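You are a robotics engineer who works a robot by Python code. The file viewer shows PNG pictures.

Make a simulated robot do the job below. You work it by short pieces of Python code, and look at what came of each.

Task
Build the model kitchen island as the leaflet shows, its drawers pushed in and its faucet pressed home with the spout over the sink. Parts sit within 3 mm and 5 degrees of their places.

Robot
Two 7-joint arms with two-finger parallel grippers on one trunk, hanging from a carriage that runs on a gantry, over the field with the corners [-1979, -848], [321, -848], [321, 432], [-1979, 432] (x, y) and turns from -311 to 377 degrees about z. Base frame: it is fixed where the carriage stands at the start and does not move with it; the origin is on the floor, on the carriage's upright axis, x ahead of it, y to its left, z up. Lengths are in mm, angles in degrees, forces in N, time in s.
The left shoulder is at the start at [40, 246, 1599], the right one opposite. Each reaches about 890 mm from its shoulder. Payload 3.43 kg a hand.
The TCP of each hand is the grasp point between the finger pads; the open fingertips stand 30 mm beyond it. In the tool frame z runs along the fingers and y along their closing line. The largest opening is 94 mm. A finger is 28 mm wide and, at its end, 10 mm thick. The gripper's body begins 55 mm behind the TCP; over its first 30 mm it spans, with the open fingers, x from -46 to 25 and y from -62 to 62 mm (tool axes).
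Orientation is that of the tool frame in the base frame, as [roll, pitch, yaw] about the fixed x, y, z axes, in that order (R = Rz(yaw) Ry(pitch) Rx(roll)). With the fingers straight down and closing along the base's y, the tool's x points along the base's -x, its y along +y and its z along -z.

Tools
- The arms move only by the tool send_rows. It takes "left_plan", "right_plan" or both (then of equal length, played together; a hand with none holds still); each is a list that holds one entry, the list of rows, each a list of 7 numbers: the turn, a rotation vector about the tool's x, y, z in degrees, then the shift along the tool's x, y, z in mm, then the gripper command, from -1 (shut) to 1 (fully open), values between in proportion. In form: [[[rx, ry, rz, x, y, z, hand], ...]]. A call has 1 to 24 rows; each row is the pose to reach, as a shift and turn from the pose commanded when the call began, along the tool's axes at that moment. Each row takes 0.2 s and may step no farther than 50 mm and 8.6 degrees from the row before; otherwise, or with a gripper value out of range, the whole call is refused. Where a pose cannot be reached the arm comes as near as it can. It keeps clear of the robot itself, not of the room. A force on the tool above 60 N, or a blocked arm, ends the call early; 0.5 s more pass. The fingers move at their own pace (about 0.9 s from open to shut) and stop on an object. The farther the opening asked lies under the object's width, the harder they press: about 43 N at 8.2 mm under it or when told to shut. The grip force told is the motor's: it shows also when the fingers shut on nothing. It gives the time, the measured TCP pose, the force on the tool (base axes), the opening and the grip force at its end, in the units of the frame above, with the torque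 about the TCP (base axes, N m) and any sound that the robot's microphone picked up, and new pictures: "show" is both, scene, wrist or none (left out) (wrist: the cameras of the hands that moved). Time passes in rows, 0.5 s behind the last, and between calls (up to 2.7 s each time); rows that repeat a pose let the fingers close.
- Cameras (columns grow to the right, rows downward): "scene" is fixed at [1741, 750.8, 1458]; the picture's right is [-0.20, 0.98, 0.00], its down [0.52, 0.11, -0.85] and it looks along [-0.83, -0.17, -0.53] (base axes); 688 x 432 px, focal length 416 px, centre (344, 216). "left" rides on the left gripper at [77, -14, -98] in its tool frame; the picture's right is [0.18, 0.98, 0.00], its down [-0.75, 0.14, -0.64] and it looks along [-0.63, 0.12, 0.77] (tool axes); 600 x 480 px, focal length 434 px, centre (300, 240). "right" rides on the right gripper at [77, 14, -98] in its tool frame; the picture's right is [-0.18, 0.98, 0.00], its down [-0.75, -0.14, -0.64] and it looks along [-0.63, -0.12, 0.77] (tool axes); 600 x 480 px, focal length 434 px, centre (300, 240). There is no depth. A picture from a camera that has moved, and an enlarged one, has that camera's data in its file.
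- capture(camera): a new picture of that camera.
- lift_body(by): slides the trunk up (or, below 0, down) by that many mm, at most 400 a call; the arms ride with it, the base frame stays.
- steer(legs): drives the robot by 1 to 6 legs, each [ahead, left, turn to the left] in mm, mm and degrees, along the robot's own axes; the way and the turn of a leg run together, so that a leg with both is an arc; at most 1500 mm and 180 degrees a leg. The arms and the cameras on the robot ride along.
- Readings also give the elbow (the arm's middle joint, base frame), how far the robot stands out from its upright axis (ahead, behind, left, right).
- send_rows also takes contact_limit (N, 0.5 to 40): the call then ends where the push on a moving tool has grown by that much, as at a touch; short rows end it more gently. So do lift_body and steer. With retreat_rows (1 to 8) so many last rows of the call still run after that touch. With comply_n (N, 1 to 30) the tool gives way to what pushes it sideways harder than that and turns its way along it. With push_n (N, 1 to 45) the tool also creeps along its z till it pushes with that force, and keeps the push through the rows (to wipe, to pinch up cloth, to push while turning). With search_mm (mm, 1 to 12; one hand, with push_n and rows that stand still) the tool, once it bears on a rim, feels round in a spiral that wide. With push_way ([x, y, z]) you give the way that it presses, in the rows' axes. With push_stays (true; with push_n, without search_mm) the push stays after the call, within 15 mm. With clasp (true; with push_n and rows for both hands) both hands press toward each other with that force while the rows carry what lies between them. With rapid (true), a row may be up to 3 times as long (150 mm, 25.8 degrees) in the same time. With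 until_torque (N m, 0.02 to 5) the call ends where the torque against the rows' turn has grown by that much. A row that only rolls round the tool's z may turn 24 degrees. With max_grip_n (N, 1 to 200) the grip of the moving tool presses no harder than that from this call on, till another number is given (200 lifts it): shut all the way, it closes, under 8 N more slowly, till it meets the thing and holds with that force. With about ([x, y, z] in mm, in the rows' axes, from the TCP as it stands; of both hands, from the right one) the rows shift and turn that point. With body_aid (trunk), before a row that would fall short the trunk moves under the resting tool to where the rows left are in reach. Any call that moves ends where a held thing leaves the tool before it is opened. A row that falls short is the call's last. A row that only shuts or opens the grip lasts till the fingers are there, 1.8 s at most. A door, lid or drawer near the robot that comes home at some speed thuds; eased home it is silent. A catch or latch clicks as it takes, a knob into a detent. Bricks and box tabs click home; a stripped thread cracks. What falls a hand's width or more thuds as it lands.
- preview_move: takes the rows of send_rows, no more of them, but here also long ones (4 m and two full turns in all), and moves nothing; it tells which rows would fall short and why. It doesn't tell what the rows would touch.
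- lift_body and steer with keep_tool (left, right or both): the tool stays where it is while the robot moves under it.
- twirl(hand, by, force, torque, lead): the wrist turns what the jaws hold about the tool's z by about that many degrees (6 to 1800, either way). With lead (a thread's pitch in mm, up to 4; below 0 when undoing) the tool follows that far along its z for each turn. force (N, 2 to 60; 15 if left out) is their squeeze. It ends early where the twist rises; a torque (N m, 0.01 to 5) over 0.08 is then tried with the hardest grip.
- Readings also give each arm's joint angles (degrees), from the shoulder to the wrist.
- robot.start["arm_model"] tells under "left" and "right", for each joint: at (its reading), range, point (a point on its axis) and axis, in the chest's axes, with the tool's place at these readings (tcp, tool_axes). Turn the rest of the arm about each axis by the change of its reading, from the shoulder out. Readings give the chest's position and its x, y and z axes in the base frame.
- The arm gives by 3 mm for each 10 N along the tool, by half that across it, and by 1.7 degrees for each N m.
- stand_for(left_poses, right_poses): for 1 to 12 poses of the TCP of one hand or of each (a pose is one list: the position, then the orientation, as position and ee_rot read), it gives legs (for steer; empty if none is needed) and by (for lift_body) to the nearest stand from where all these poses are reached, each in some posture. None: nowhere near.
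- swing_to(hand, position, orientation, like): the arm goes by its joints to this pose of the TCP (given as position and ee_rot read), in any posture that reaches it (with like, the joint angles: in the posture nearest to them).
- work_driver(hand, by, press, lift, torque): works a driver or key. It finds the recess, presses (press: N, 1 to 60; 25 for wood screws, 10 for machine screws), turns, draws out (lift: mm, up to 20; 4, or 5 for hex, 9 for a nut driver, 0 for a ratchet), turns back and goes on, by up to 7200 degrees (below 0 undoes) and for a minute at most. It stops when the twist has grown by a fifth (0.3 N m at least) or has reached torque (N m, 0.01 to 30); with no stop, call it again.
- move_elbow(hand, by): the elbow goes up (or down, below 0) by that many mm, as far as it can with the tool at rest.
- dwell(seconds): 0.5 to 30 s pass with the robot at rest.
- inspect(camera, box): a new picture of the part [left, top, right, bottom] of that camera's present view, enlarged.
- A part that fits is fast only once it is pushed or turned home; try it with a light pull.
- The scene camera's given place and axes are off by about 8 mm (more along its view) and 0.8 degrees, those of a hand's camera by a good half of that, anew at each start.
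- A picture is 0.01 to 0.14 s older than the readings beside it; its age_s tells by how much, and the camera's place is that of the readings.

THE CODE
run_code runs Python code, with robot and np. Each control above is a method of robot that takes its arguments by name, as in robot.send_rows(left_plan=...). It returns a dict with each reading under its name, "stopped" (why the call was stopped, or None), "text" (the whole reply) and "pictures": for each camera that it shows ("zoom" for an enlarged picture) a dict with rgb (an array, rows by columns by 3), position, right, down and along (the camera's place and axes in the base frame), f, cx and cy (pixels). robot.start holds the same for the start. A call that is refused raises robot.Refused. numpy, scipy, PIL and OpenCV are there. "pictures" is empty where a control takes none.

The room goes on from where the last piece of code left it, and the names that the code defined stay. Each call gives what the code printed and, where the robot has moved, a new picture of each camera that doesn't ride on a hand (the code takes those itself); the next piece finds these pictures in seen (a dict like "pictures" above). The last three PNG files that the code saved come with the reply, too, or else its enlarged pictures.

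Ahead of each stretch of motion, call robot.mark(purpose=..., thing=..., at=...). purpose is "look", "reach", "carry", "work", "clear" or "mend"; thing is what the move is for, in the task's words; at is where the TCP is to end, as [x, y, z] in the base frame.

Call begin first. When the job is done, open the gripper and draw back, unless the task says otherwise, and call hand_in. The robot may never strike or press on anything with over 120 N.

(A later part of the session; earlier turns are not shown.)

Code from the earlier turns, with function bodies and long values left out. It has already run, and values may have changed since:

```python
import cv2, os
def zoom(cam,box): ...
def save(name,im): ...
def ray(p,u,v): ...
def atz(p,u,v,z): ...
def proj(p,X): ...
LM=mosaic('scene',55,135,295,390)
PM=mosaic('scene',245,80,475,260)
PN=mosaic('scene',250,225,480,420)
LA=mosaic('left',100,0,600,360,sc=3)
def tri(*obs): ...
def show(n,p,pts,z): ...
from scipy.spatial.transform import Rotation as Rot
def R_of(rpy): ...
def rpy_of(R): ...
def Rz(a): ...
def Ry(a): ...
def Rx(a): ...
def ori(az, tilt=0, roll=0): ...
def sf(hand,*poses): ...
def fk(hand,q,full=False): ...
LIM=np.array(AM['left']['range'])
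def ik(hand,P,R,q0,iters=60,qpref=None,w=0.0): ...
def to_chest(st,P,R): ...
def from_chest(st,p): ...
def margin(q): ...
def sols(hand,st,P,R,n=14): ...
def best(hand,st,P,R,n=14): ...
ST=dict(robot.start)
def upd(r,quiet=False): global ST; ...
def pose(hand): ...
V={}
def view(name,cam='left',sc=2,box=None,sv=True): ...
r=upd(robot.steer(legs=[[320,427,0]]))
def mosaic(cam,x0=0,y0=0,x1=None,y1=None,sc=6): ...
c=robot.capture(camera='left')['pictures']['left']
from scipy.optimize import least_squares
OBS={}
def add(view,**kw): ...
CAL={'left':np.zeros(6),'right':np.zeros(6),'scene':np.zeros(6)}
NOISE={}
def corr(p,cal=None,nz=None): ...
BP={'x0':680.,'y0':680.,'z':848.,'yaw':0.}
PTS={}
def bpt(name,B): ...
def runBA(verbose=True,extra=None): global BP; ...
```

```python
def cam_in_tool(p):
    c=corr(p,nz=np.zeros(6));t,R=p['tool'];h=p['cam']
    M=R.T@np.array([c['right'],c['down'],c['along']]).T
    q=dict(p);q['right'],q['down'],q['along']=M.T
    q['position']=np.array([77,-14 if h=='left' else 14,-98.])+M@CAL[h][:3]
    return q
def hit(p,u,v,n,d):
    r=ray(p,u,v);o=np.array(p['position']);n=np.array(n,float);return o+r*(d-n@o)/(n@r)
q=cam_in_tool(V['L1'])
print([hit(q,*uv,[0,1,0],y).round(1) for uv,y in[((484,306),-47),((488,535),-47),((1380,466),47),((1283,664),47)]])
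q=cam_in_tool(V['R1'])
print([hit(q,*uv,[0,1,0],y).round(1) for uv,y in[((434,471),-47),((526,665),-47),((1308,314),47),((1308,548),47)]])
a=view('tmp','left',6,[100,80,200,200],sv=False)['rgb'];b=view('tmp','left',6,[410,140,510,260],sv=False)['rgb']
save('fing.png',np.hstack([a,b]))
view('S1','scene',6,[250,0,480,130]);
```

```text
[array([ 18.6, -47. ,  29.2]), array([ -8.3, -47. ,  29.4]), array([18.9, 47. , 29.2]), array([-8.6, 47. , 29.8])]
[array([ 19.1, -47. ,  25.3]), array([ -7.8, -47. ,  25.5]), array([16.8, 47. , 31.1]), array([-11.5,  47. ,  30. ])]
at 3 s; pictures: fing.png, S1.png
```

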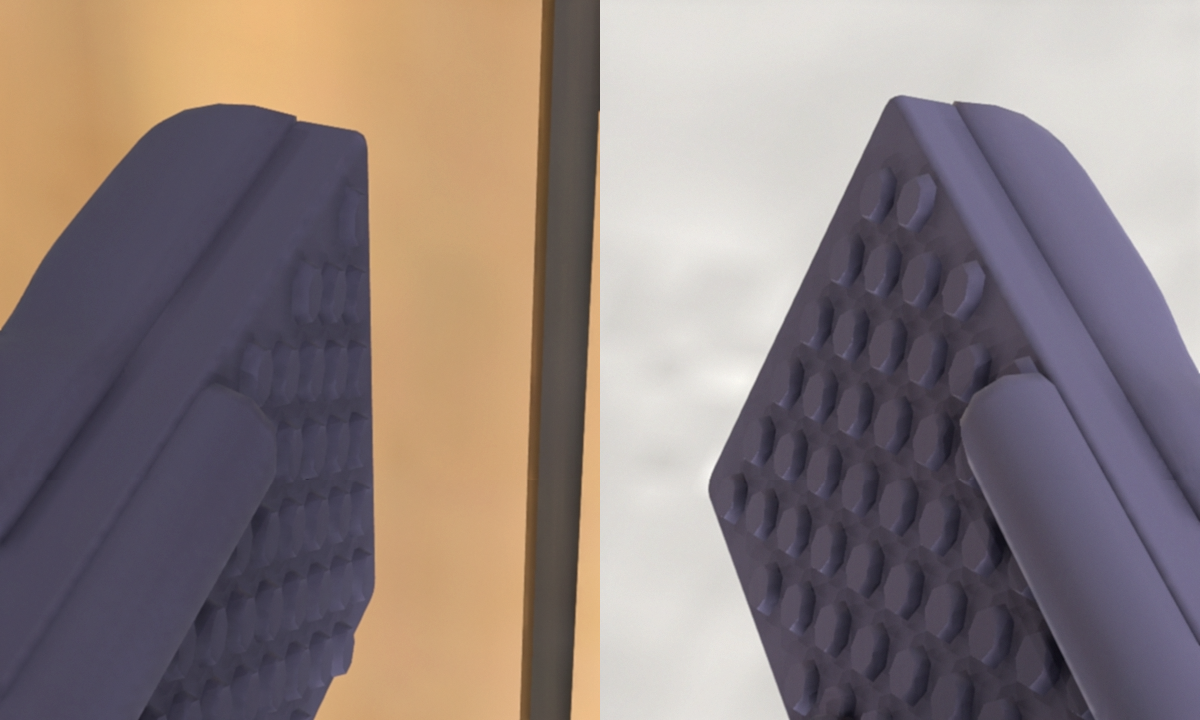

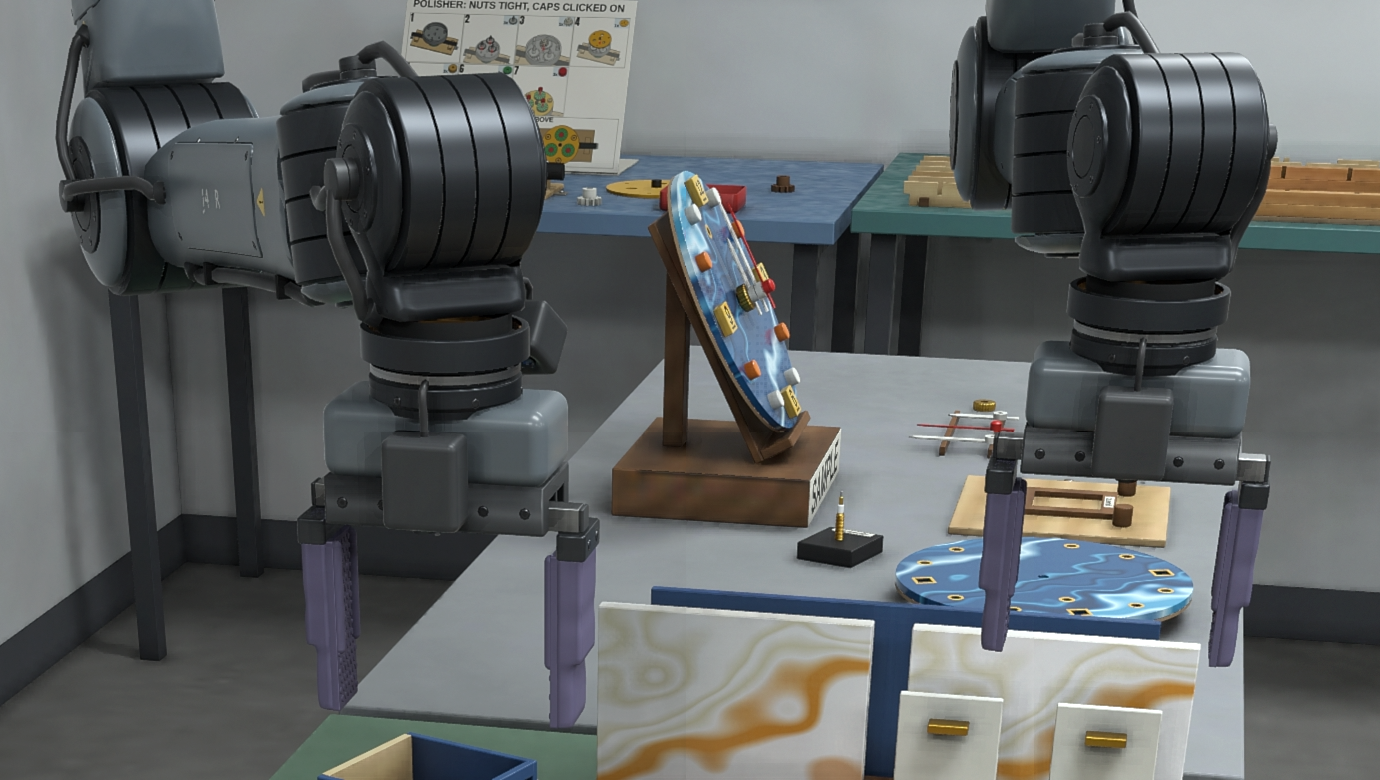

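```python
FING={'left':('L1',[((483.5,306.5),1,-1),((487.5,536),-1,-1),((1378,466),1,1),((1283,664),-1,1)]),
      'right':('R1',[((435,471),1,-1),((526,665),-1,-1),((1308,314),1,1),((1308,548),-1,1)])}
BP.update(f_a=13.7,f_w=47.5,f_z=29.8)
def fextra(cal,B,P,N):
    out=[]
    for h,(vn,l) in FING.items():
        p=V[vn];t,R=p['tool'];M0=R.T@np.array([p['right'],p['down'],p['along']]).T
        q=dict(p);M=M0@Rot.from_rotvec(np.radians(cal[h][3:])).as_matrix();q['right'],q['down'],q['along']=M.T
        q['position']=np.array([77,-14 if h=='left' else 14,-98.])+M0@cal[h][:3]
        X=np.array([[sx*B['f_a'],sy*B['f_w'],B['f_z']] for _,sx,sy in l])
        out.append((proj(q,X)-np.array([uv for uv,_,_ in l])).ravel()/4)
    out.append([(B['f_a']-13.8)/.5,(B['f_w']-47.6)/.6,(B['f_z']-29.8)/.6])
    return np.concatenate(out)
runBA(extra=fextra)
print(fextra(CAL,BP,PTS,NOISE).round(1))
print({k:v.round(1).tolist() for k,v in PTS.items()})
```

```text
L1 19 rms 0.5 [] [-0.03 -0.15  0.14  0.01  0.   -0.02]
PM 46 rms 1.0 [('sc_fl', [4.1, 0.6])] [0.]
R1 12 rms 0.6 [] [-0.12  0.25 -0.21 -0.01 -0.01  0.  ]
PN 1 rms 0.1 [] [0.]
LA 8 rms 0.3 [] [ 0.19 -0.08  0.1   0.01  0.   -0.01]
left [-2.14  2.6   3.39  0.03 -0.15 -0.42] +- [0.47 0.66 1.45 0.17 0.14 0.15]
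right [ 3.11  2.09 -0.03  0.04 -0.03  0.1 ] +- [0.61 0.69 1.45 0.19 0.19 0.14]
scene [-2.42 -0.19 -9.45  0.09 -1.01 -0.86] +- [2.87 2.99 4.38 0.1  0.12 0.1 ]
{'f_a': 13.9, 'f_w': 47.7, 'f_z': 29.8, 'x_B0': 482.6, 'x_B1': 900.2, 'x_EL0': 867.7, 'x_EL1': 879.6, 'x_ER0': 502.7, 'x_ER1': 514.2, 'x_L0': 784.6, 'x_L1': 858.3, 'x_M0': 634.4, 'x_M1': 768.1, 'x_R0': 524.7, 'x_R1': 617.9, 'x_S0': 521.3, 'x_S1': 861.3, 'x_T0': 631.7, 'x_T1': 751.3, 'y_bb': 558.2, 'y_bf': 781.2, 'y_eb': 572.6, 'y_ef': 755.6, 'y_pb': 669.9, 'y_pf': 739.8, 'y_sb': 652.0, 'y_sf': 660.1, 'y_tb': 762.6, 'y_tf': 776.4, 'yaw': 0.2, 'z': 858.1} sd z 2.13
[-0.  -0.7 -0.2  0.3 -0.   0.2 -0.1  0.6  0.2 -0.2  0.3 -0.   0.3  0.8
 -0.4 -0.9  0.2  0.2  0.1]
{'sc_fl': [733.6, 411.6, 974.4], 'sc_bl': [798.4, 472.4, 975.0], 'sc_br': [899.3, 365.8, 975.4], 'top_a': [940.5, 442.9, 871.9], 'oc_a': [676.0, 378.3, 974.3], 'oc_b': [707.0, 461.8, 975.5], 'ck_a': [285.8, 481.9, 854.9], 'ck_b': [294.1, 534.7, 855.9], 'ck_c': [367.5, 468.5, 853.8], 'dc_a': [390.7, 342.8, 973.8], 'dc_b': [419.2, 427.1, 974.3], 'ov_a': [286.9, 417.0, 898.8], 'd2_a': [354.1, 561.2, 873.8], 'd1_a': [306.4, 554.0, 872.5]}
at 3 s; pictures: none, as the robot has not moved
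```

```python
def C(n): return corr(V[n])
def circ(c,r,n=48,R=np.eye(3)):
    a=np.linspace(0,2*np.pi,n);return np.array(c)+(R@np.stack([r*np.cos(a),r*np.sin(a),0*a])).T
def overlay(vn,polys,name='ov',crop=None,sc=1,col=(255,0,255),cam=None):
    p=cam or C(vn);im=V[vn]['rgb'].copy();x0=y0=0
    if crop: x0,y0,x1,y1=crop;im=im[y0:y1,x0:x1]
    if sc!=1: im=cv2.resize(im,None,fx=sc,fy=sc,interpolation=cv2.INTER_CUBIC)
    im=np.ascontiguousarray(im)
    for pl in polys:
        uv=(proj(p,np.array(pl,float))-[x0,y0])*sc-.5
        cv2.polylines(im,[np.round(uv*16).astype(np.int32)],False,col,1,cv2.LINE_AA,4)
    if name: save(name+'.png',im)
    return im
def fitcirc(obs,z):
    X=np.array([atz(C(v),u,w,z) for v,u,w in obs])[:,:2]
    A=np.c_[2*X,np.ones(len(X))];s=np.linalg.lstsq(A,(X**2).sum(1),rcond=None)[0]
    r=np.sqrt(s[2]+s[:2]@s[:2]);return s[:2].round(1),round(r,2),(np.linalg.norm(X-s[:2],axis=1)-r).round(1)
zb=BP['z']
print(fitcirc([('R1',1364,272),('R1',1380,225),('R1',1412,198),('R1',1452,191),('R1',1490,208),('R1',1502,242),('R1',1490,285),('R1',1455,316),('R1',1425,323)],zb))
print(fitcirc([('L1',301,0),('L1',318,38),('L1',352,67),('L1',395,77),('L1',432,64),('L1',451,20)],zb))
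for l in ([(777,624),(814,607),(851,624),(814,641)],[(741,724),(781,705),(820,724),(781,744)],[(699,840),(742,818),(784,840),(742,863)]):
    print(fitcirc([('PM',)+t for t in l],zb))
for l in ([(370,884),(498,880),(434,936),(400,834)],[(1001,757),(1125,757),(1063,802),(1040,706)],[(848,1040),(987,1045),(917,1102),(890,986)]):
    print('foot',fitcirc([('PN',)+t for t in l],840+10))
for l in ([(353,686),(502,682),(428,622)],[(1024,555),(1166,568),(1087,501)],[(864,840),(1025,848),(938,772)]):
    for z in (925,930,935): print('seat',z,fitcirc([('PN',)+t for t in l],z)[:2])
```

```text
(array([801. , 600.8]), np.float64(19.6), array([-0.5,  0.4,  0.6, -0.3, -0.4, -0.3,  0.6,  0.5, -0.5]))
(array([582.5, 600.1]), np.float64(19.15), array([-0.3,  0.4,  0.1, -0.3,  0.1,  0.1]))
(array([582.2, 600. ]), np.float64(19.49), array([ 0., -0.,  0., -0.]))
(array([691.9, 600.5]), np.float64(19.36), array([ 0., -0.,  0., -0.]))
(array([801.1, 600.7]), np.float64(19.21), array([ 0.1, -0.1,  0.1, -0.1]))
foot (array([1295. ,  607.8]), np.float64(18.87), array([-0.3, -0.2,  0.3,  0.3]))
foot (array([1206.6,  783.2]), np.float64(18.88), array([ 0.2,  0.2, -0.2, -0.2]))
foot (array([1315.4,  750.7]), np.float64(18.52), array([ 0.5,  0.3, -0.4, -0.4]))
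seat 925 (array([1287.2,  605.8]), np.float64(20.72))
seat 930 (array([1291.5,  607.1]), np.float64(20.53))
seat 935 (array([1295.8,  608.4]), np.float64(20.34))
seat 925 (array([1195.8,  783.7]), np.float64(20.91))
seat 930 (array([1201. ,  783.4]), np.float64(20.72))
seat 935 (array([1206.1,  783.1]), np.float64(20.52))
seat 925 (array([1307.6,  750.8]), np.float64(20.88))
seat 930 (array([1311.7,  750.8]), np.float64(20.69))
seat 935 (array([1315.8,  750.7]), np.float64(20.49))
at 3 s; pictures: none, as the robot has not moved
```

```python
from scipy.spatial.transform import Slerp
from scipy.interpolate import PchipInterpolator
def path(P0,R0,wps,step=40,astep=7.5,ease=True,nmin=2):
    # wps: list of (P,R); corners rounded; returns list of (P,R)
    Ps=[np.array(P0,float)]+[np.array(w[0],float) for w in wps];Rs=[R0]+[w[1] for w in wps]
    ang=[np.degrees(Rot.from_matrix(Rs[i].T@Rs[i+1]).magnitude()) for i in range(len(wps))]
    L=[max(np.linalg.norm(Ps[i+1]-Ps[i])/step,ang[i]/astep,1e-3) for i in range(len(wps))]
    s=np.r_[0,np.cumsum(L)];f=PchipInterpolator(s,np.array(Ps)) if len(wps)>1 else (lambda t:Ps[0]+np.outer(t/s[-1],Ps[1]-Ps[0]))
    sl=Slerp(s,Rot.from_matrix(np.array(Rs)))
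    ss=np.linspace(0,s[-1],400);PP=f(ss);RR=sl(ss)
    d=np.maximum(np.linalg.norm(np.diff(PP,axis=0),axis=1)/step,np.degrees((RR[:-1].inv()*RR[1:]).magnitude())/astep)+1e-9
    cum=np.r_[0,np.cumsum(d)];T=cum[-1]
    n=max(nmin,int(np.ceil(T+(1.2 if ease else 0))))
    w=np.ones(n)
    if ease and n>=3: w[0]=.5;w[-1]=.35
    if ease and n>=5: w[-2]=.75;w[-1]=.3
    while T/w.sum()>1.12:
        n+=1;w=np.r_[w[:1],1,w[1:]]
    t=np.interp(np.cumsum(w)/w.sum()*T,cum,ss);t[-1]=s[-1]
    return list(zip(f(t),sl(np.clip(t,0,s[-1])).as_matrix()))
def sim(hand,st,q0,pts,w=0.03):
    q=np.array(q0,float);out=[];mid=LIM.mean(1)
    for P,R in pts:
        p,r=to_chest(st,P,R);q,e=ik(hand,p,r,q,40,mid,w*0)
        out.append((e,margin(q),from_chest(st,fk(hand,q,True)[2][3]),q.copy()))
    return out
def simrep(hand,st,q0,pts):
    o=sim(hand,st,q0,pts);print('  n',len(pts),'maxerr %.1f minmargin %.0f minelbow %.0f'%(max(t[0] for t in o),min(t[1] for t in o),min(t[2][2] for t in o)),o[-1][3].round().astype(int),o[-1][2].round());return o[-1][3]
STOOL={'A':np.array([1295,608,935.]),'B':np.array([1206.5,783,935.]),'C':np.array([1315.5,751,935.])}
HOLE=[np.array([801,600.7,941.]),np.array([691.7,600.4,941.]),np.array([582.3,600.1,941.])]
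for zc in (1450,1520,1600):
  for hd in (-50,):
    st=[321,432,zc,hd]
    for tilt in (55,):
        for az in (0,-30,-60):
            R=ori(az,tilt,180)
            print(zc,hd,tilt,az,[best('left',st,h-15*R[:,2],R,8) for h in HOLE])
for zc in (1320,1360):
    for hd in (-40,-50,-60):
        R=ori(15,55,180);print(zc,hd,best('left',[321,432,zc,hd],STOOL['C']-15*R[:,2],R,8))
```

```text
1450 -50 55 0 [(11, [42, 63, -124, 116, -68, -104, 43], [826, 665, 1308]), (4, [-55, 30, -34, 117, 80, -19, -145], [501, 837, 1255]), (1, [-60, 17, -41, 113, 83, -4, -147], [420, 822, 1267])]
1450 -50 55 -30 [(0, [54, 3, 147, 114, 35, -110, 13], [726, 385, 1229]), (1, [-65, -21, 33, 118, -22, 6, -171], [275, 709, 1291]), None]
1450 -50 55 -60 [(12, [10, 81, -118, 100, 72, -2, -112], [788, 772, 1367]), (1, [169, 107, 73, 106, 81, -2, -127], [755, 787, 1324]), (10, [132, 120, 109, 108, 74, 9, -144], [659, 844, 1311])]
1520 -50 55 0 [(4, [153, 130, 122, 98, 80, -43, -118], [661, 788, 1302]), (12, [-50, 24, -32, 102, 72, -17, -137], [485, 809, 1295]), (0, [-50, 17, -45, 95, 84, -9, -136], [440, 793, 1291])]
1520 -50 55 -30 [(8, [-58, 19, 9, 101, 14, 3, -146], [461, 829, 1326]), (7, [-59, 35, -27, 101, 52, 1, -137], [528, 854, 1350]), (6, [-48, 35, -58, 94, 78, -1, -135], [535, 830, 1314])]
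1520 -50 55 -60 [(4, [39, 3, 142, 92, 0, -111, 31], [690, 435, 1243]), (20, [-38, 62, -66, 93, 64, 7, -127], [688, 822, 1366]), (2, [-26, 52, -94, 90, 82, 1, -133], [659, 800, 1313])]
1600 -50 55 0 [(16, [-23, 40, -56, 78, 68, -37, -107], [627, 758, 1339]), (19, [-41, 17, -30, 81, 65, -12, -127], [474, 764, 1335]), (5, [-41, 12, -45, 72, 79, -10, -123], [441, 745, 1330])]
1600 -50 55 -30 [(20, [-46, 15, 8, 82, 10, 13, -150], [466, 781, 1351]), (14, [-52, 18, -13, 83, 35, 14, -142], [460, 805, 1377]), (1, [-31, 29, -76, 68, 83, -11, -119], [543, 768, 1331])]
1600 -50 55 -60 [(33, [-26, 54, -60, 66, 51, 17, -113], [679, 788, 1393]), (20, [-26, 50, -75, 70, 64, 9, -118], [655, 789, 1379]), (21, [-38, 39, -64, 72, 63, 16, -131], [577, 808, 1371])]
1320 -40 None
1320 -50 (29, [46, 39, 84, 31, 12, -23, 132], [832, 578, 1154])
1320 -60 (36, [0, 82, -50, 38, -8, -8, -42], [852, 669, 1250])
1360 -40 None
1360 -50 None
1360 -60 (20, [23, 73, -86, 22, -3, -2, -31], [853, 632, 1241])
at 3 s; pictures: none, as the robot has not moved
```

```python
for nm,tl in (('B',(20,30)),('A',(30,40)),('C',(45,50))):
    for tilt in tl:
        for zc in (1300,1350):
            az={'A':8,'B':22,'C':17}[nm];R=ori(az,tilt,180);print(nm,tilt,zc,best('left',[321,432,zc,-60],STOOL[nm]-15*R[:,2],R,6))
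for nm,tilt,h in (('B',25,2),('A',35,1),('C',50,0)):
    for zc in (1500,1600):
        for az in (-120,-90,-60,-30):
            R=ori(az,tilt,180);print(nm,zc,az,best('left',[321,432,zc,-60],HOLE[h]-15*R[:,2],R,8))
```

```text
B 20 1300 (47, [-5, 100, -63, 50, -22, 27, -21], [856, 675, 1328])
B 20 1350 (38, [10, 90, -69, 40, -29, 24, -32], [856, 675, 1321])
B 30 1300 (39, [-9, 46, 78, 58, -39, -66, -133], [770, 677, 1089])
B 30 1350 (46, [29, 42, 89, 51, 38, -54, 126], [827, 545, 1148])
A 30 1300 (36, [16, 57, 41, 38, -35, -56, -133], [844, 609, 1146])
A 30 1350 (10, [53, 66, -80, 12, -41, 10, -66], [880, 552, 1256])
A 40 1300 (49, [47, 34, 78, 51, 35, -44, 121], [840, 459, 1126])
A 40 1350 (40, [13, 77, -34, 42, -31, -12, -65], [860, 643, 1264])
C 45 1300 (30, [43, 84, -95, 32, -19, 5, -38], [865, 649, 1249])
C 45 1350 None
C 50 1300 (34, [49, 50, 104, 36, 22, -25, 109], [866, 535, 1165])
C 50 1350 (18, [19, 73, -61, 20, -14, 0, -50], [856, 630, 1236])
B 1500 -120 (5, [-4, 80, -109, 118, 35, -11, -167], [830, 699, 1411])
B 1500 -90 (4, [14, 66, -143, 115, 68, -23, -145], [821, 659, 1341])
B 1500 -60 (20, [-46, 63, -71, 117, 61, -23, -139], [742, 772, 1368])
B 1500 -30 (7, [-59, 49, -53, 118, 65, -30, -131], [663, 810, 1359])
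B 1600 -120 (11, [-13, 66, -94, 98, 28, -7, -161], [792, 703, 1439])
B 1600 -90 (34, [-10, 60, -106, 95, 50, -17, -138], [773, 696, 1408])
B 1600 -60 (18, [-6, 52, -117, 94, 66, -34, -116], [752, 677, 1371])
B 1600 -30 (21, [-45, 43, -58, 97, 55, -29, -117], [647, 779, 1400])
A 1500 -120 (18, [14, 86, -119, 104, 32, 14, -154], [844, 692, 1449])
A 1500 -90 (28, [1, 80, -118, 105, 56, -1, -133], [832, 696, 1411])
A 1500 -60 (9, [-57, 70, -52, 110, 56, -11, -127], [768, 768, 1408])
A 1500 -30 (6, [-60, 58, -44, 114, 62, -26, -120], [710, 798, 1381])
A 1600 -120 (25, [0, 70, -106, 83, 34, 17, -147], [816, 681, 1454])
A 1600 -90 (14, [19, -9, 128, 87, 24, -101, 0], [575, 424, 1274])
A 1600 -60 (22, [-44, 56, -55, 89, 46, -5, -123], [716, 770, 1435])
A 1600 -30 (17, [-20, 54, -90, 90, 67, -36, -99], [739, 715, 1391])
C 1500 -120 (38, [-13, 80, -87, 75, 44, 46, -134], [829, 701, 1412])
C 1500 -90 (15, [129, 106, 132, 83, 51, 28, -122], [792, 747, 1411])
C 1500 -60 (11, [-55, 68, -47, 92, 61, 4, -113], [765, 767, 1398])
C 1500 -30 (0, [39, 8, 147, 102, 61, -109, -4], [702, 388, 1224])
C 1600 -120 (39, [-13, 58, -79, 45, 39, 56, -133], [770, 693, 1401])
C 1600 -90 (26, [-40, 54, -39, 61, 29, 42, -134], [721, 755, 1418])
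C 1600 -60 (21, [-28, 55, -73, 64, 63, 5, -102], [730, 732, 1401])
C 1600 -30 (22, [-44, 43, -39, 78, 54, -8, -109], [659, 772, 1396])
at 3 s; pictures: none, as the robot has not moved
```

```python
c=C('S1')
print('clock base',[atz(c,*uv,840).round() for uv in[(612,514),(808,526),(840,470)]])
print('clock top',[hit(c,685,172,[1,0,0],x).round() for x in(-500,-600,-700)])
c=C('PM')
print('rack',[atz(c,*uv,844).round() for uv in[(603,350),(1213,402),(1217,330)]])
print('clips',[atz(c,*uv,844).round() for uv in[(699,327),(812,335),(1084,383),(1161,389),(1007,375),(1030,352),(895,316)]])
for n,uv,x in(('endA',(630,127),100),('endA',(903,146),100),('endB',(943,150),100),('endB',(1229,168),100),('back',(682,112),50),('back',(1190,146),50),('doorA',(931,216),150),('doorB',(1191,235),150)):
    print(n,hit(c,*uv,[1,0,0],x).round())
LM['cam']='scene';LM['name']='LM';V['LM']=LM;c=C('LM')
a=atz(c,765,1487,840);b=atz(c,1393,667,840);print('leaflet',a.round(),b.round(),atz(c,241,1316,840).round())
n=(a-b)/np.linalg.norm(a-b)
print(hit(c,46,642,n,n@a).round(),hit(c,993,42,n,n@b).round())
```

```text
clock base [array([-634.,  246.,  840.]), array([-636.,  436.,  840.]), array([-859.,  436.,  840.])]
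clock top [array([-500.,  333., 1162.]), array([-600.,  315., 1149.]), array([-700.,  296., 1136.])]
rack [array([191., 396., 844.]), array([187., 800., 844.]), array([ 54., 800., 844.])]
clips [array([133., 451., 844.]), array([130., 529., 844.]), array([174., 716., 844.]), array([172., 766., 844.]), array([172., 666., 844.]), array([126., 677., 844.]), array([ 80., 580., 844.])]
endA [100. 394. 969.]
endA [100. 580. 970.]
endB [100. 606. 969.]
endB [100. 791. 970.]
back [ 50. 420. 967.]
back [ 50. 765. 968.]
doorA [150. 606. 940.]
doorB [150. 772. 940.]
leaflet [1365.  377.  840.] [944. 417. 840.] [1347.  187.  840.]
[1351.  230. 1103.] [ 930.  268. 1102.]
at 3 s; pictures: none, as the robot has not moved
```

```python
def stand():
    c=ST['chest position'];ax=np.array(ST['chest axes']);return [c[0],c[1],c[2],np.degrees(np.arctan2(ax[0][1],ax[0][0]))]
def brief(r,hand='left'):
    upd(r,True)
    print('stop',r['stopped'],'t',r.get('clock'),hand,r.get(hand+'_position'),r.get(hand+'_ee_rot'),'F',r.get(hand+'_contact_force'),'T',r.get(hand+'_ft_torque'),'w',r.get(hand+'_gripper_width'),r.get(hand+'_grip_force'),'q',np.round(ST[hand+'_joint angles']).astype(int).tolist(),'el',ST[hand+'_elbow'],'st',np.round(stand(),1).tolist())
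    known=('clock','left_','right_','trunk travel','robot x','stands out','chest ')
    ex=[l for l in r['text'].split('\n') if not l.startswith(known)]
    if ex: print('  >>',ex)
    return r
robot.mark(purpose='reach',thing='stool',at=[1200,783,945])
brief(robot.steer(legs=[[0,5,-60.3]]))
view('L2','left',3);
```

```text
stop None t 6.1 left [710.4, 380.3, 1132.3] [180.0, 0.0, 120.4] F [0.1, 0.0, -0.5] T [0.02, 0.01, -0.01] w 94.0 0.2 q [-32, -2, 8, 131, 16, -100, -24] el [469.0, 645.4, 1296.3] st [320.3, 428.9, 1599.7, -59.5]
at 6 s; pictures: scene, L2.png
```

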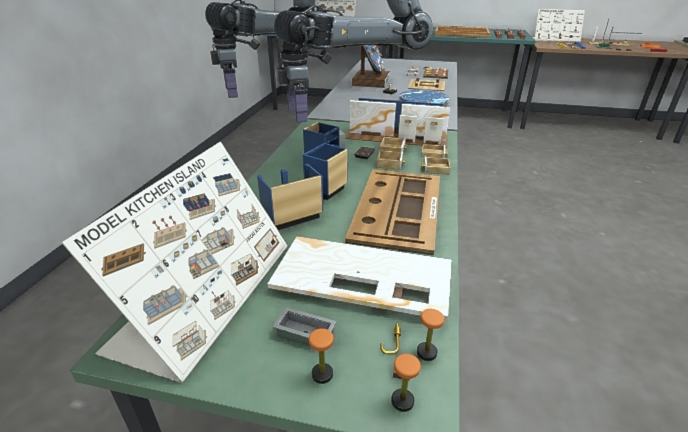

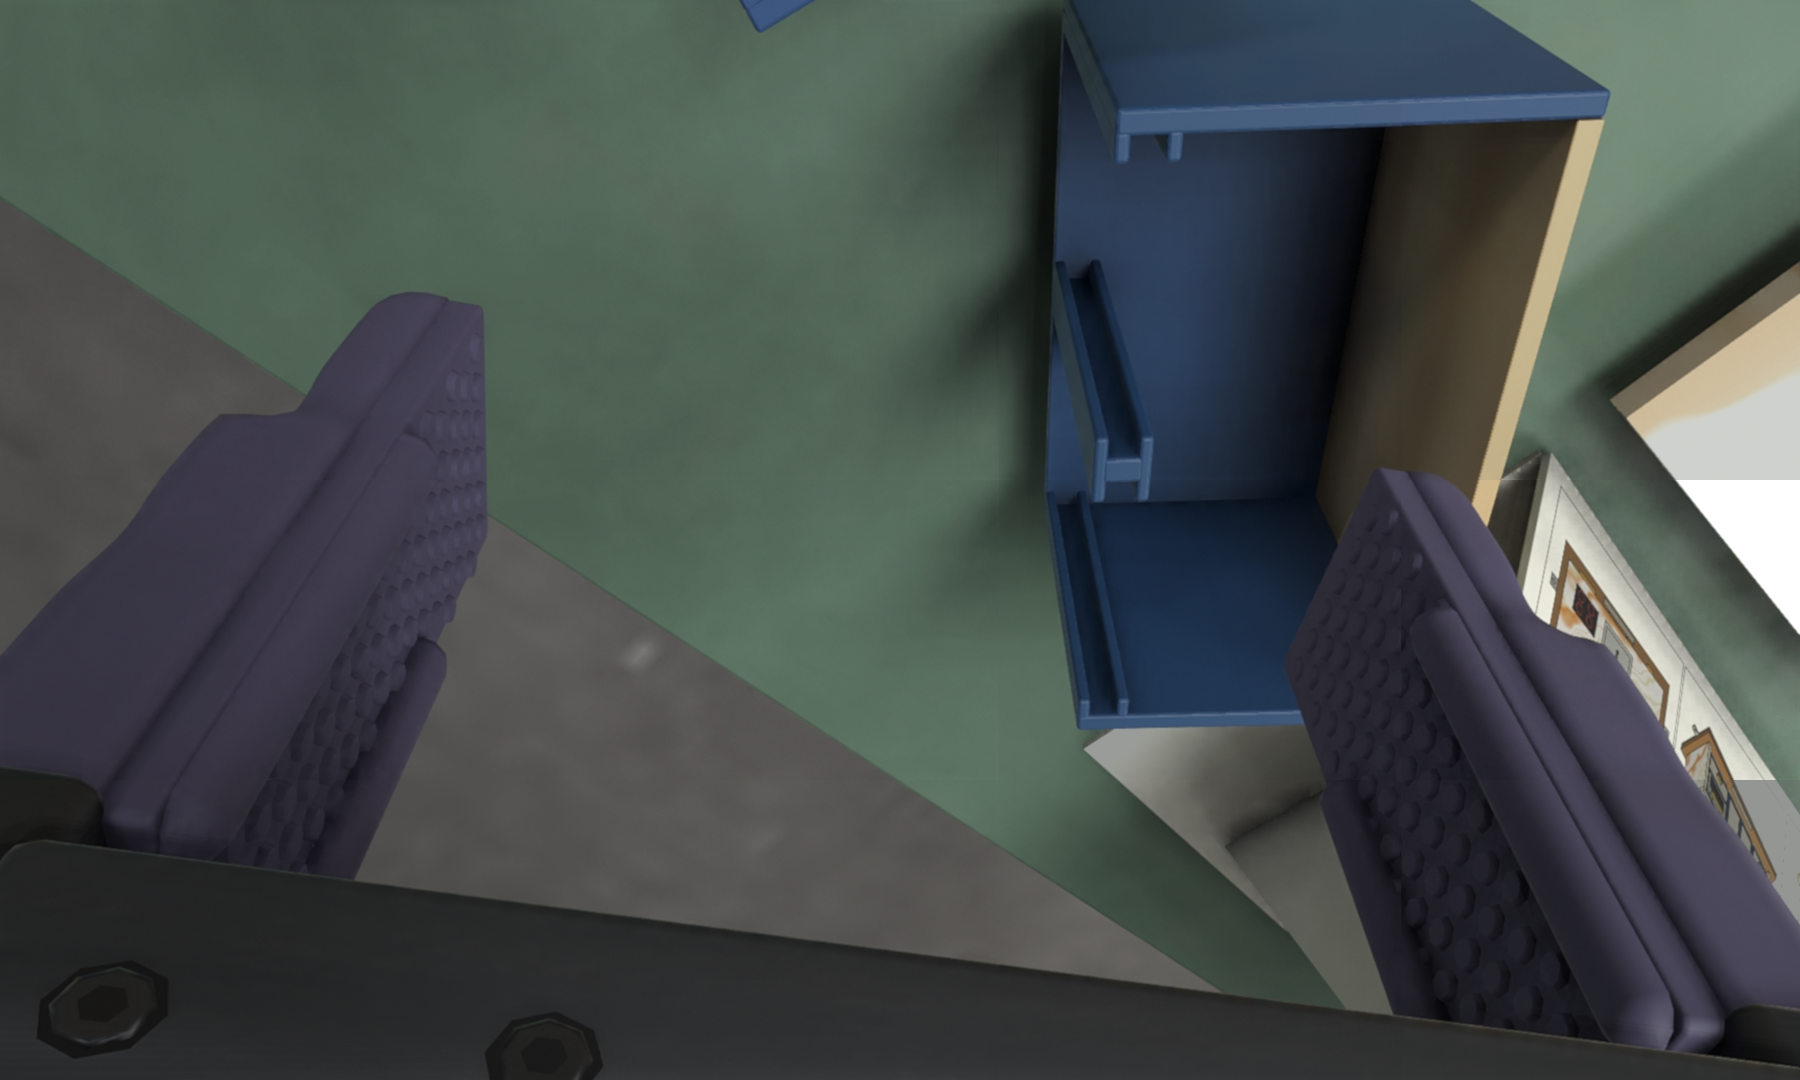

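```python
add('L2',sc_fl=(1119,110),sc_bl=(1610,90),sc_fr=(1078,729),top_a=(1628,418),oc_a=(761,32))
add('PM',sc_fr=(73,573));OBS['sc_fl'].pop('PM')
runBA(extra=fextra)
GRIP={'left':1.,'right':1.}
def gcmd(w): return float(np.clip(w/47.-1,-1,1))
def rows_of(hand,pts,grips,start=None):
    P0,R0=start or pose(hand)
    if np.isscalar(grips): grips=[grips]*len(pts)
    return [[*map(float,Rot.from_matrix(R0.T@R).as_rotvec(degrees=True)),*map(float,R0.T@(P-P0)),float(g)] for (P,R),g in zip(pts,grips)]
def prev(hand,pts):
    r=robot.preview_move(**{hand+'_plan':[rows_of(hand,pts,GRIP[hand])]});print('  preview:',r['text'].replace('\n',' | '))
st=stand();q0=ST['left_joint angles'];P0,R0=pose('left')
for roll in (179,-179):
    Rg=ori(22,55,180);Pg=STOOL['B']-15*Rg[:,2];Pp=Pg-85*Rg[:,2]+[0,0,260]
    Rm=ori(-20,28,90 if roll>0 else -90)
    pts=path(P0,R0,[((P0+Pp)/2,Rm),(Pp,Rg)],astep=8)
    simrep('left',st,q0,pts);prev('left',pts[-24:])
```

```text
L1 19 rms 0.5 [] [ 0.01 -0.02  0.09 -0.01  0.02 -0.04]
PM 46 rms 0.8 [] [0.]
R1 12 rms 0.6 [] [-0.53  0.13 -0.27 -0.01 -0.03 -0.  ]
L2 5 rms 0.6 [] [ 0.37 -0.29 -0.1   0.03 -0.01  0.03]
PN 1 rms 0.4 [] [0.]
LA 8 rms 0.2 [] [ 0.04 -0.06  0.1   0.   -0.01 -0.01]
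left [-1.83  3.    2.49  0.14 -0.27 -0.37] +- [0.45 0.6  1.35 0.15 0.13 0.12]
right [ 3.44  1.94 -0.85 -0.05 -0.16  0.05] +- [0.55 0.64 1.36 0.17 0.17 0.13]
scene [ -4.13  -0.29 -12.58   0.07  -0.97  -0.8 ] +- [2.63 2.86 4.12 0.1  0.11 0.09]
{'f_a': 14.0, 'f_w': 48.0, 'f_z': 29.9, 'x_B0': 482.0, 'x_B1': 900.6, 'x_EL0': 867.9, 'x_EL1': 879.8, 'x_ER0': 502.0, 'x_ER1': 513.5, 'x_L0': 784.7, 'x_L1': 858.5, 'x_M0': 634.1, 'x_M1': 768.1, 'x_R0': 524.1, 'x_R1': 617.6, 'x_S0': 520.6, 'x_S1': 861.6, 'x_T0': 631.4, 'x_T1': 751.3, 'y_bb': 557.4, 'y_bf': 780.9, 'y_eb': 571.7, 'y_ef': 755.3, 'y_pb': 669.3, 'y_pf': 739.5, 'y_sb': 651.4, 'y_sf': 659.5, 'y_tb': 762.3, 'y_tf': 776.2, 'yaw': 0.1, 'z': 857.6} sd z 2.03
  n 17 maxerr 0.2 minmargin 0 minelbow 1265 [  -3   15   78   94   -2  -53 -172] [ 649.  588. 1281.]
  preview: left hand would fall short: row 5 (row 5: the arm would meet the robot's body; short by 7.0 mm and 2.0 degrees; another posture of the arm reaches the last pose; with body_aid the robot looks for a place from which the rows are in reach)
  n 34 maxerr 0.2 minmargin 1 minelbow 1264 [114  53 127  94   7 -38  31] [ 888.  512. 1659.]
  preview: left hand would fall short: row 1, 2, 3, 4, 5, 6, 7, 8, 9, 10, 11, 12, 13, 14, 15, 16, 17, 18, 19, 20, 21, 22, 23, 24 (row 1: the arm would meet the robot's body; short by 7.0 mm and 3.0 degrees; another posture of the arm reaches the last pose; with body_aid the robot looks for a place from which the rows are in reach)
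at 6 s; pictures: scene
```

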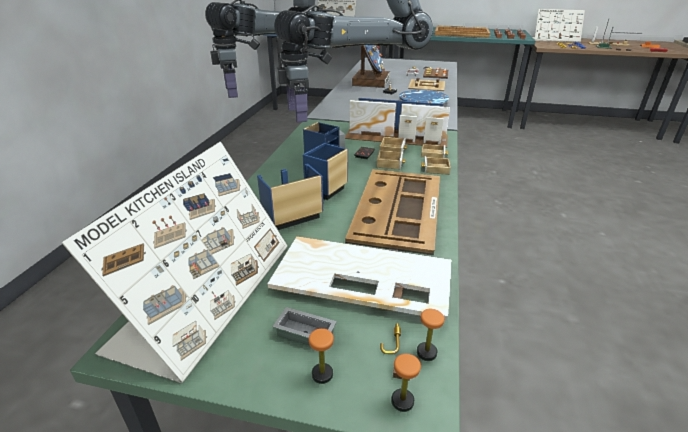

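```python
def jpath(hand,st,q0,q1,n=9):
    for t in np.linspace(0,1,n):
        q=np.array(q0)*(1-t)+np.array(q1)*t;P,R,pts,_=fk(hand,q,True)
        print('   tcp',from_chest(st,P).round(),'dir',(Rz(st[3])@R[:,2]).round(2),'el',from_chest(st,pts[3]).round())
Rg=ori(22,55,180);Pg=STOOL['B']-15*Rg[:,2];Pp=Pg-85*Rg[:,2]+[0,0,270]
for s in sols('left',st,Pp,Rg,30)[:14]: print(round(s[0]),s[1].round(),s[2].round())
q1,e=ik('left',*to_chest(st,Pp,Rg),[0,80,-55,80,0,-10,-40]);print(q1.round(),e)
jpath('left',st,q0,q1)
```

```text
37 [ 56.  22. 110.  94.  16. -48. 100.] [ 810.  384. 1422.]
35 [ 15. 112. -88.  95.  -4. -37. -16.] [ 822.  705. 1694.]
35 [ 24. 112. -93.  95.  -5. -37. -19.] [ 813.  720. 1688.]
34 [ -3. 113. -78.  95.  -2. -37.  -8.] [ 839.  673. 1702.]
34 [  38.  113. -101.   95.   -7.  -38.  -26.] [ 797.  743. 1676.]
34 [  40.  113. -103.   95.   -7.  -38.  -27.] [ 795.  746. 1675.]
32 [ 67.  26. 115.  94.  16. -46.  86.] [ 838.  382. 1474.]
31 [  59.  116. -112.   95.  -10.  -39.  -36.] [ 772.  774. 1652.]
31 [ -23.   22.   69.   95.  -10.  -53. -141.] [ 629.  688. 1314.]
31 [-29. 116. -65.  95.   1. -37.   5.] [ 862.  617. 1703.]
30 [-32. 117. -63.  95.   2. -37.   7.] [ 864.  610. 1702.]
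30 [-33. 117. -63.  95.   2. -37.   8.] [ 865.  606. 1702.]
28 [ 25.  14.  93.  95.  10. -53. 144.] [ 719.  459. 1309.]
24 [-42. 120. -59.  95.   4. -37.  14.] [ 873.  580. 1696.]
[-16. 114. -71.  95.  -0. -37.  -1.] 0.04874179265208371
   tcp [ 709.  379. 1134.] dir [ 0. -0. -1.] el [ 470.  647. 1295.]
   tcp [ 736.  350. 1119.] dir [ 0.18 -0.   -0.98] el [ 546.  675. 1297.]
   tcp [ 756.  338. 1098.] dir [ 0.33 -0.02 -0.94] el [ 623.  694. 1316.]
   tcp [ 779.  352. 1071.] dir [ 0.43 -0.05 -0.9 ] el [ 695.  705. 1353.]
   tcp [ 817.  394. 1047.] dir [ 0.51 -0.05 -0.86] el [ 758.  707. 1404.]
   tcp [ 876.  464. 1040.] dir [ 0.57 -0.02 -0.82] el [ 808.  702. 1469.]
   tcp [ 956.  553. 1065.] dir [ 0.63  0.05 -0.77] el [ 842.  689. 1543.]
   tcp [1047.  654. 1137.] dir [ 0.7   0.17 -0.7 ] el [ 857.  670. 1623.]
   tcp [1131.  752. 1262.] dir [ 0.76  0.31 -0.57] el [ 851.  646. 1704.]
at 6 s; pictures: none, as the robot has not moved
```

```python
for mid,azm,tm,rm in (([900,430,1200],-45,30,25),([930,480,1210],-30,30,45),([950,520,1200],-30,15,45),([900,450,1220],-20,10,60)):
    Rm=ori(azm,tm,rm)
    pts=path(P0,R0,[(mid,Rm),(Pp,Rg)],astep=8)
    print(mid);simrep('left',st,q0,pts);prev('left',pts[:24])
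Pr0,Rr0=pose('right')
Prp=from_chest(st,[470,-250,-300]);Rrp=ori(st[3],35,0)
ptr=path(Pr0,Rr0,[(Prp,Rrp)]);simrep('right',st,ST['right_joint angles'],ptr);prev('right',ptr);print(Prp)
```

```text
[900, 430, 1200]
  n 21 maxerr 0.3 minmargin 0 minelbow 1261 [ -18   20   71   95   -9  -53 -148] [ 632.  667. 1304.]
  preview: left hand would fall short: row 5 (row 5: the arm would meet the robot's body; short by 17.0 mm and 3.0 degrees; another posture of the arm reaches the last pose; with body_aid the robot looks for a place from which the rows are in reach)
[930, 480, 1210]
  n 21 maxerr 0.2 minmargin 3 minelbow 1262 [ -21   21   70   95  -10  -53 -144] [ 630.  680. 1310.]
  preview: every row is in reach
[950, 520, 1200]
  n 21 maxerr 0.1 minmargin 12 minelbow 1260 [ -26   23   68   95  -11  -52 -136] [ 628.  704. 1324.]
  preview: every row is in reach
[900, 450, 1220]
  n 19 maxerr 0.2 minmargin 5 minelbow 1261 [ -32   26   65   95  -13  -51 -126] [ 628.  733. 1346.]
  preview: every row is in reach
  n 10 maxerr 0.0 minmargin 11 minelbow 1260 [ -3  -2   2 130  -2 -93   0] [ 143.  260. 1260.]
  preview: every row is in reach
[ 343.04309541 -102.96723119 1299.7       ]
at 6 s; pictures: scene
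```

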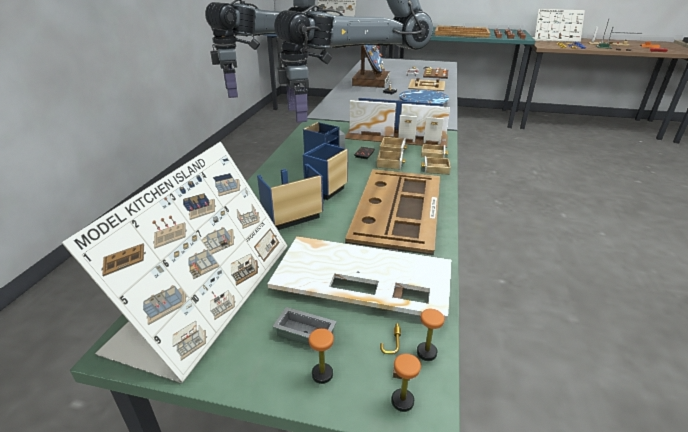

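```python
def send(hand,pts,grip=None,start=None,**kw):
    g=GRIP[hand] if grip is None else grip
    if np.isscalar(g): g=[g]*len(pts)
    r=None
    for i in range(0,len(pts),24):
        s=start if i==0 else pts[i-1]
        r=robot.send_rows(**{hand+'_plan':[rows_of(hand,pts[i:i+24],g[i:i+24],s)]},**kw)
        brief(r,hand)
        if r['stopped']: break
    GRIP[hand]=g[-1];return r
def pad(pts,n): return pts+[pts[-1]]*(n-len(pts))
Rm=ori(-20,10,60)
pts=path(P0,R0,[([900,450,1220],Rm),(Pp,Rg)],astep=8)
Prp=from_chest(st,[640,-250,-270]);Rrp=ori(st[3],50,0)
ptr=path(Pr0,Rr0,[(Prp,Rrp)],step=32);simrep('right',st,ST['right_joint angles'],ptr);prev('right',ptr)
n=max(len(pts),len(ptr));print(n)
robot.mark(purpose='reach',thing='stool',at=Pg.round().tolist())
r=robot.send_rows(left_plan=[rows_of('left',pad(pts,n),gcmd(72))],right_plan=[rows_of('right',pad(ptr,n),1)]);GRIP['left']=gcmd(72)
brief(r);brief(r,'right');print(Pp,rpy_of(Rg))
view('L3','left',3);
```

```text
n 15 maxerr 0.3 minmargin 12 minelbow 1270 [ 18   5   0 104 -12 -72  14] [ 172.  141. 1288.]
  preview: every row is in reach
19
stop None t 10.3 left [1127.6, 753.1, 1264.3] [-180.0, -55.3, 22.1] F [0.4, -0.8, 0.4] T [0.02, 0.01, 0.01] w 72.0 0.0 q [-34, 26, 65, 95, -13, -52, -125] el [623.7, 736.6, 1346.7] st [320.4, 428.8, 1599.4, -59.5]
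  >> ["left joints allow a turn about the tool's z of: [90.0, -360.0]", "right joints allow a turn about the tool's z of: [80.0, -320.0]"]
stop None t 10.3 right [430.0, -247.2, 1328.9] [-179.7, 50.1, 120.9] F [-0.3, -0.2, -0.3] T [0.01, -0.02, -0.01] w 93.8 0.0 q [18, 5, 0, 105, -12, -72, 14] el [172.0, 142.2, 1285.0] st [320.4, 428.8, 1599.4, -59.5]
  >> ["left joints allow a turn about the tool's z of: [90.0, -360.0]", "right joints allow a turn about the tool's z of: [80.0, -320.0]"]
[1130.54954501  752.31402432 1262.35764364] [180. -55.  22.]
at 10 s; pictures: scene, L3.png
```

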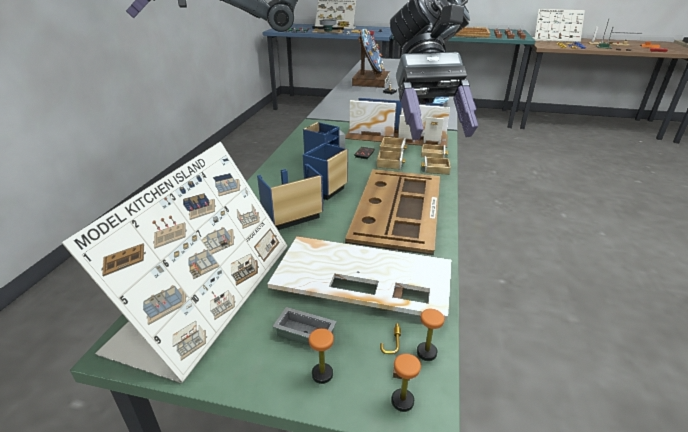

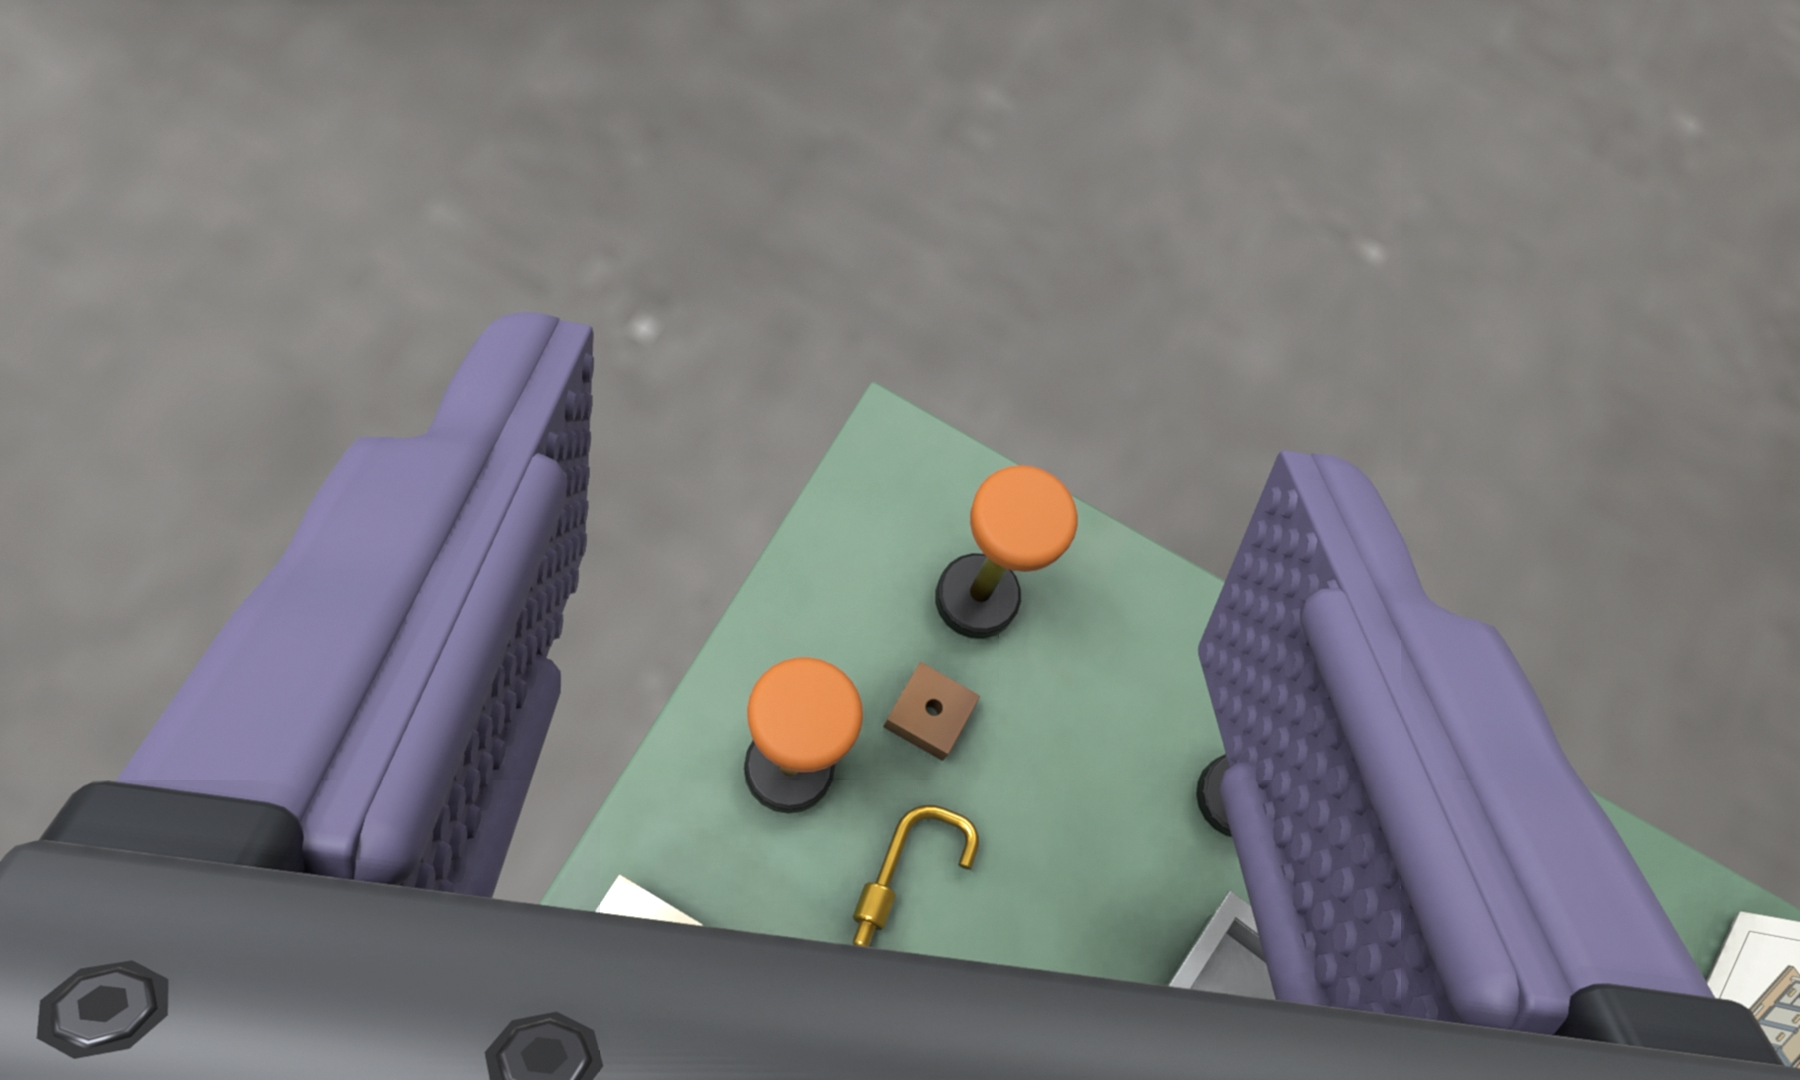

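```python
add('L3',top_c=(620,876),seatB=(805.5,715),seatC=(1024,518),footC=(978.5,595),footB=(789,769))
add('PN',top_c=(1188,547),seatB=(1095,562),seatC=(944,847),footC=(918,1051),footB=(1063,759))
runBA(extra=fextra,verbose=False);print({k:PTS[k].round(1) for k in('top_c','seatB','seatC','footB','footC')},CAL,BP['z'])
robot.mark(purpose='reach',thing='stool',at=Pg.round().tolist())
brief(robot.lift_body(by=-270))
view('L4','left',2);
```

```text
{'top_c': array([1133.9,  816. ,  872.1]), 'seatB': array([1209.4,  782.8,  932.8]), 'seatC': array([1319.4,  750. ,  933.4]), 'footB': array([1208.8,  782.8,  847.9]), 'footC': array([1319.5,  750. ,  849. ])} {'left': array([-1.82288406,  2.99258422,  2.50372779,  0.14045871, -0.2662294 ,
       -0.37332194]), 'right': array([ 3.43884501,  1.94201017, -0.84076017, -0.0491036 , -0.15614038,
        0.0545985 ]), 'scene': array([ -4.31727782,  -0.40878214, -12.47275211,   0.0687631 ,
        -0.96349838,  -0.80140046])} 857.6257443700902
stop None t 14.1 left [1128.3, 751.6, 995.4] [-180.0, -55.2, 22.2] F [-0.7, 0.4, -0.1] T [0.0, 0.05, -0.02] w 72.0 0.1 q [-33, 26, 65, 96, -13, -52, -126] el [627.5, 734.1, 1076.7] st [321.4, 428.5, 1328.6, -59.5]
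at 14 s; pictures: scene, L4.png
```

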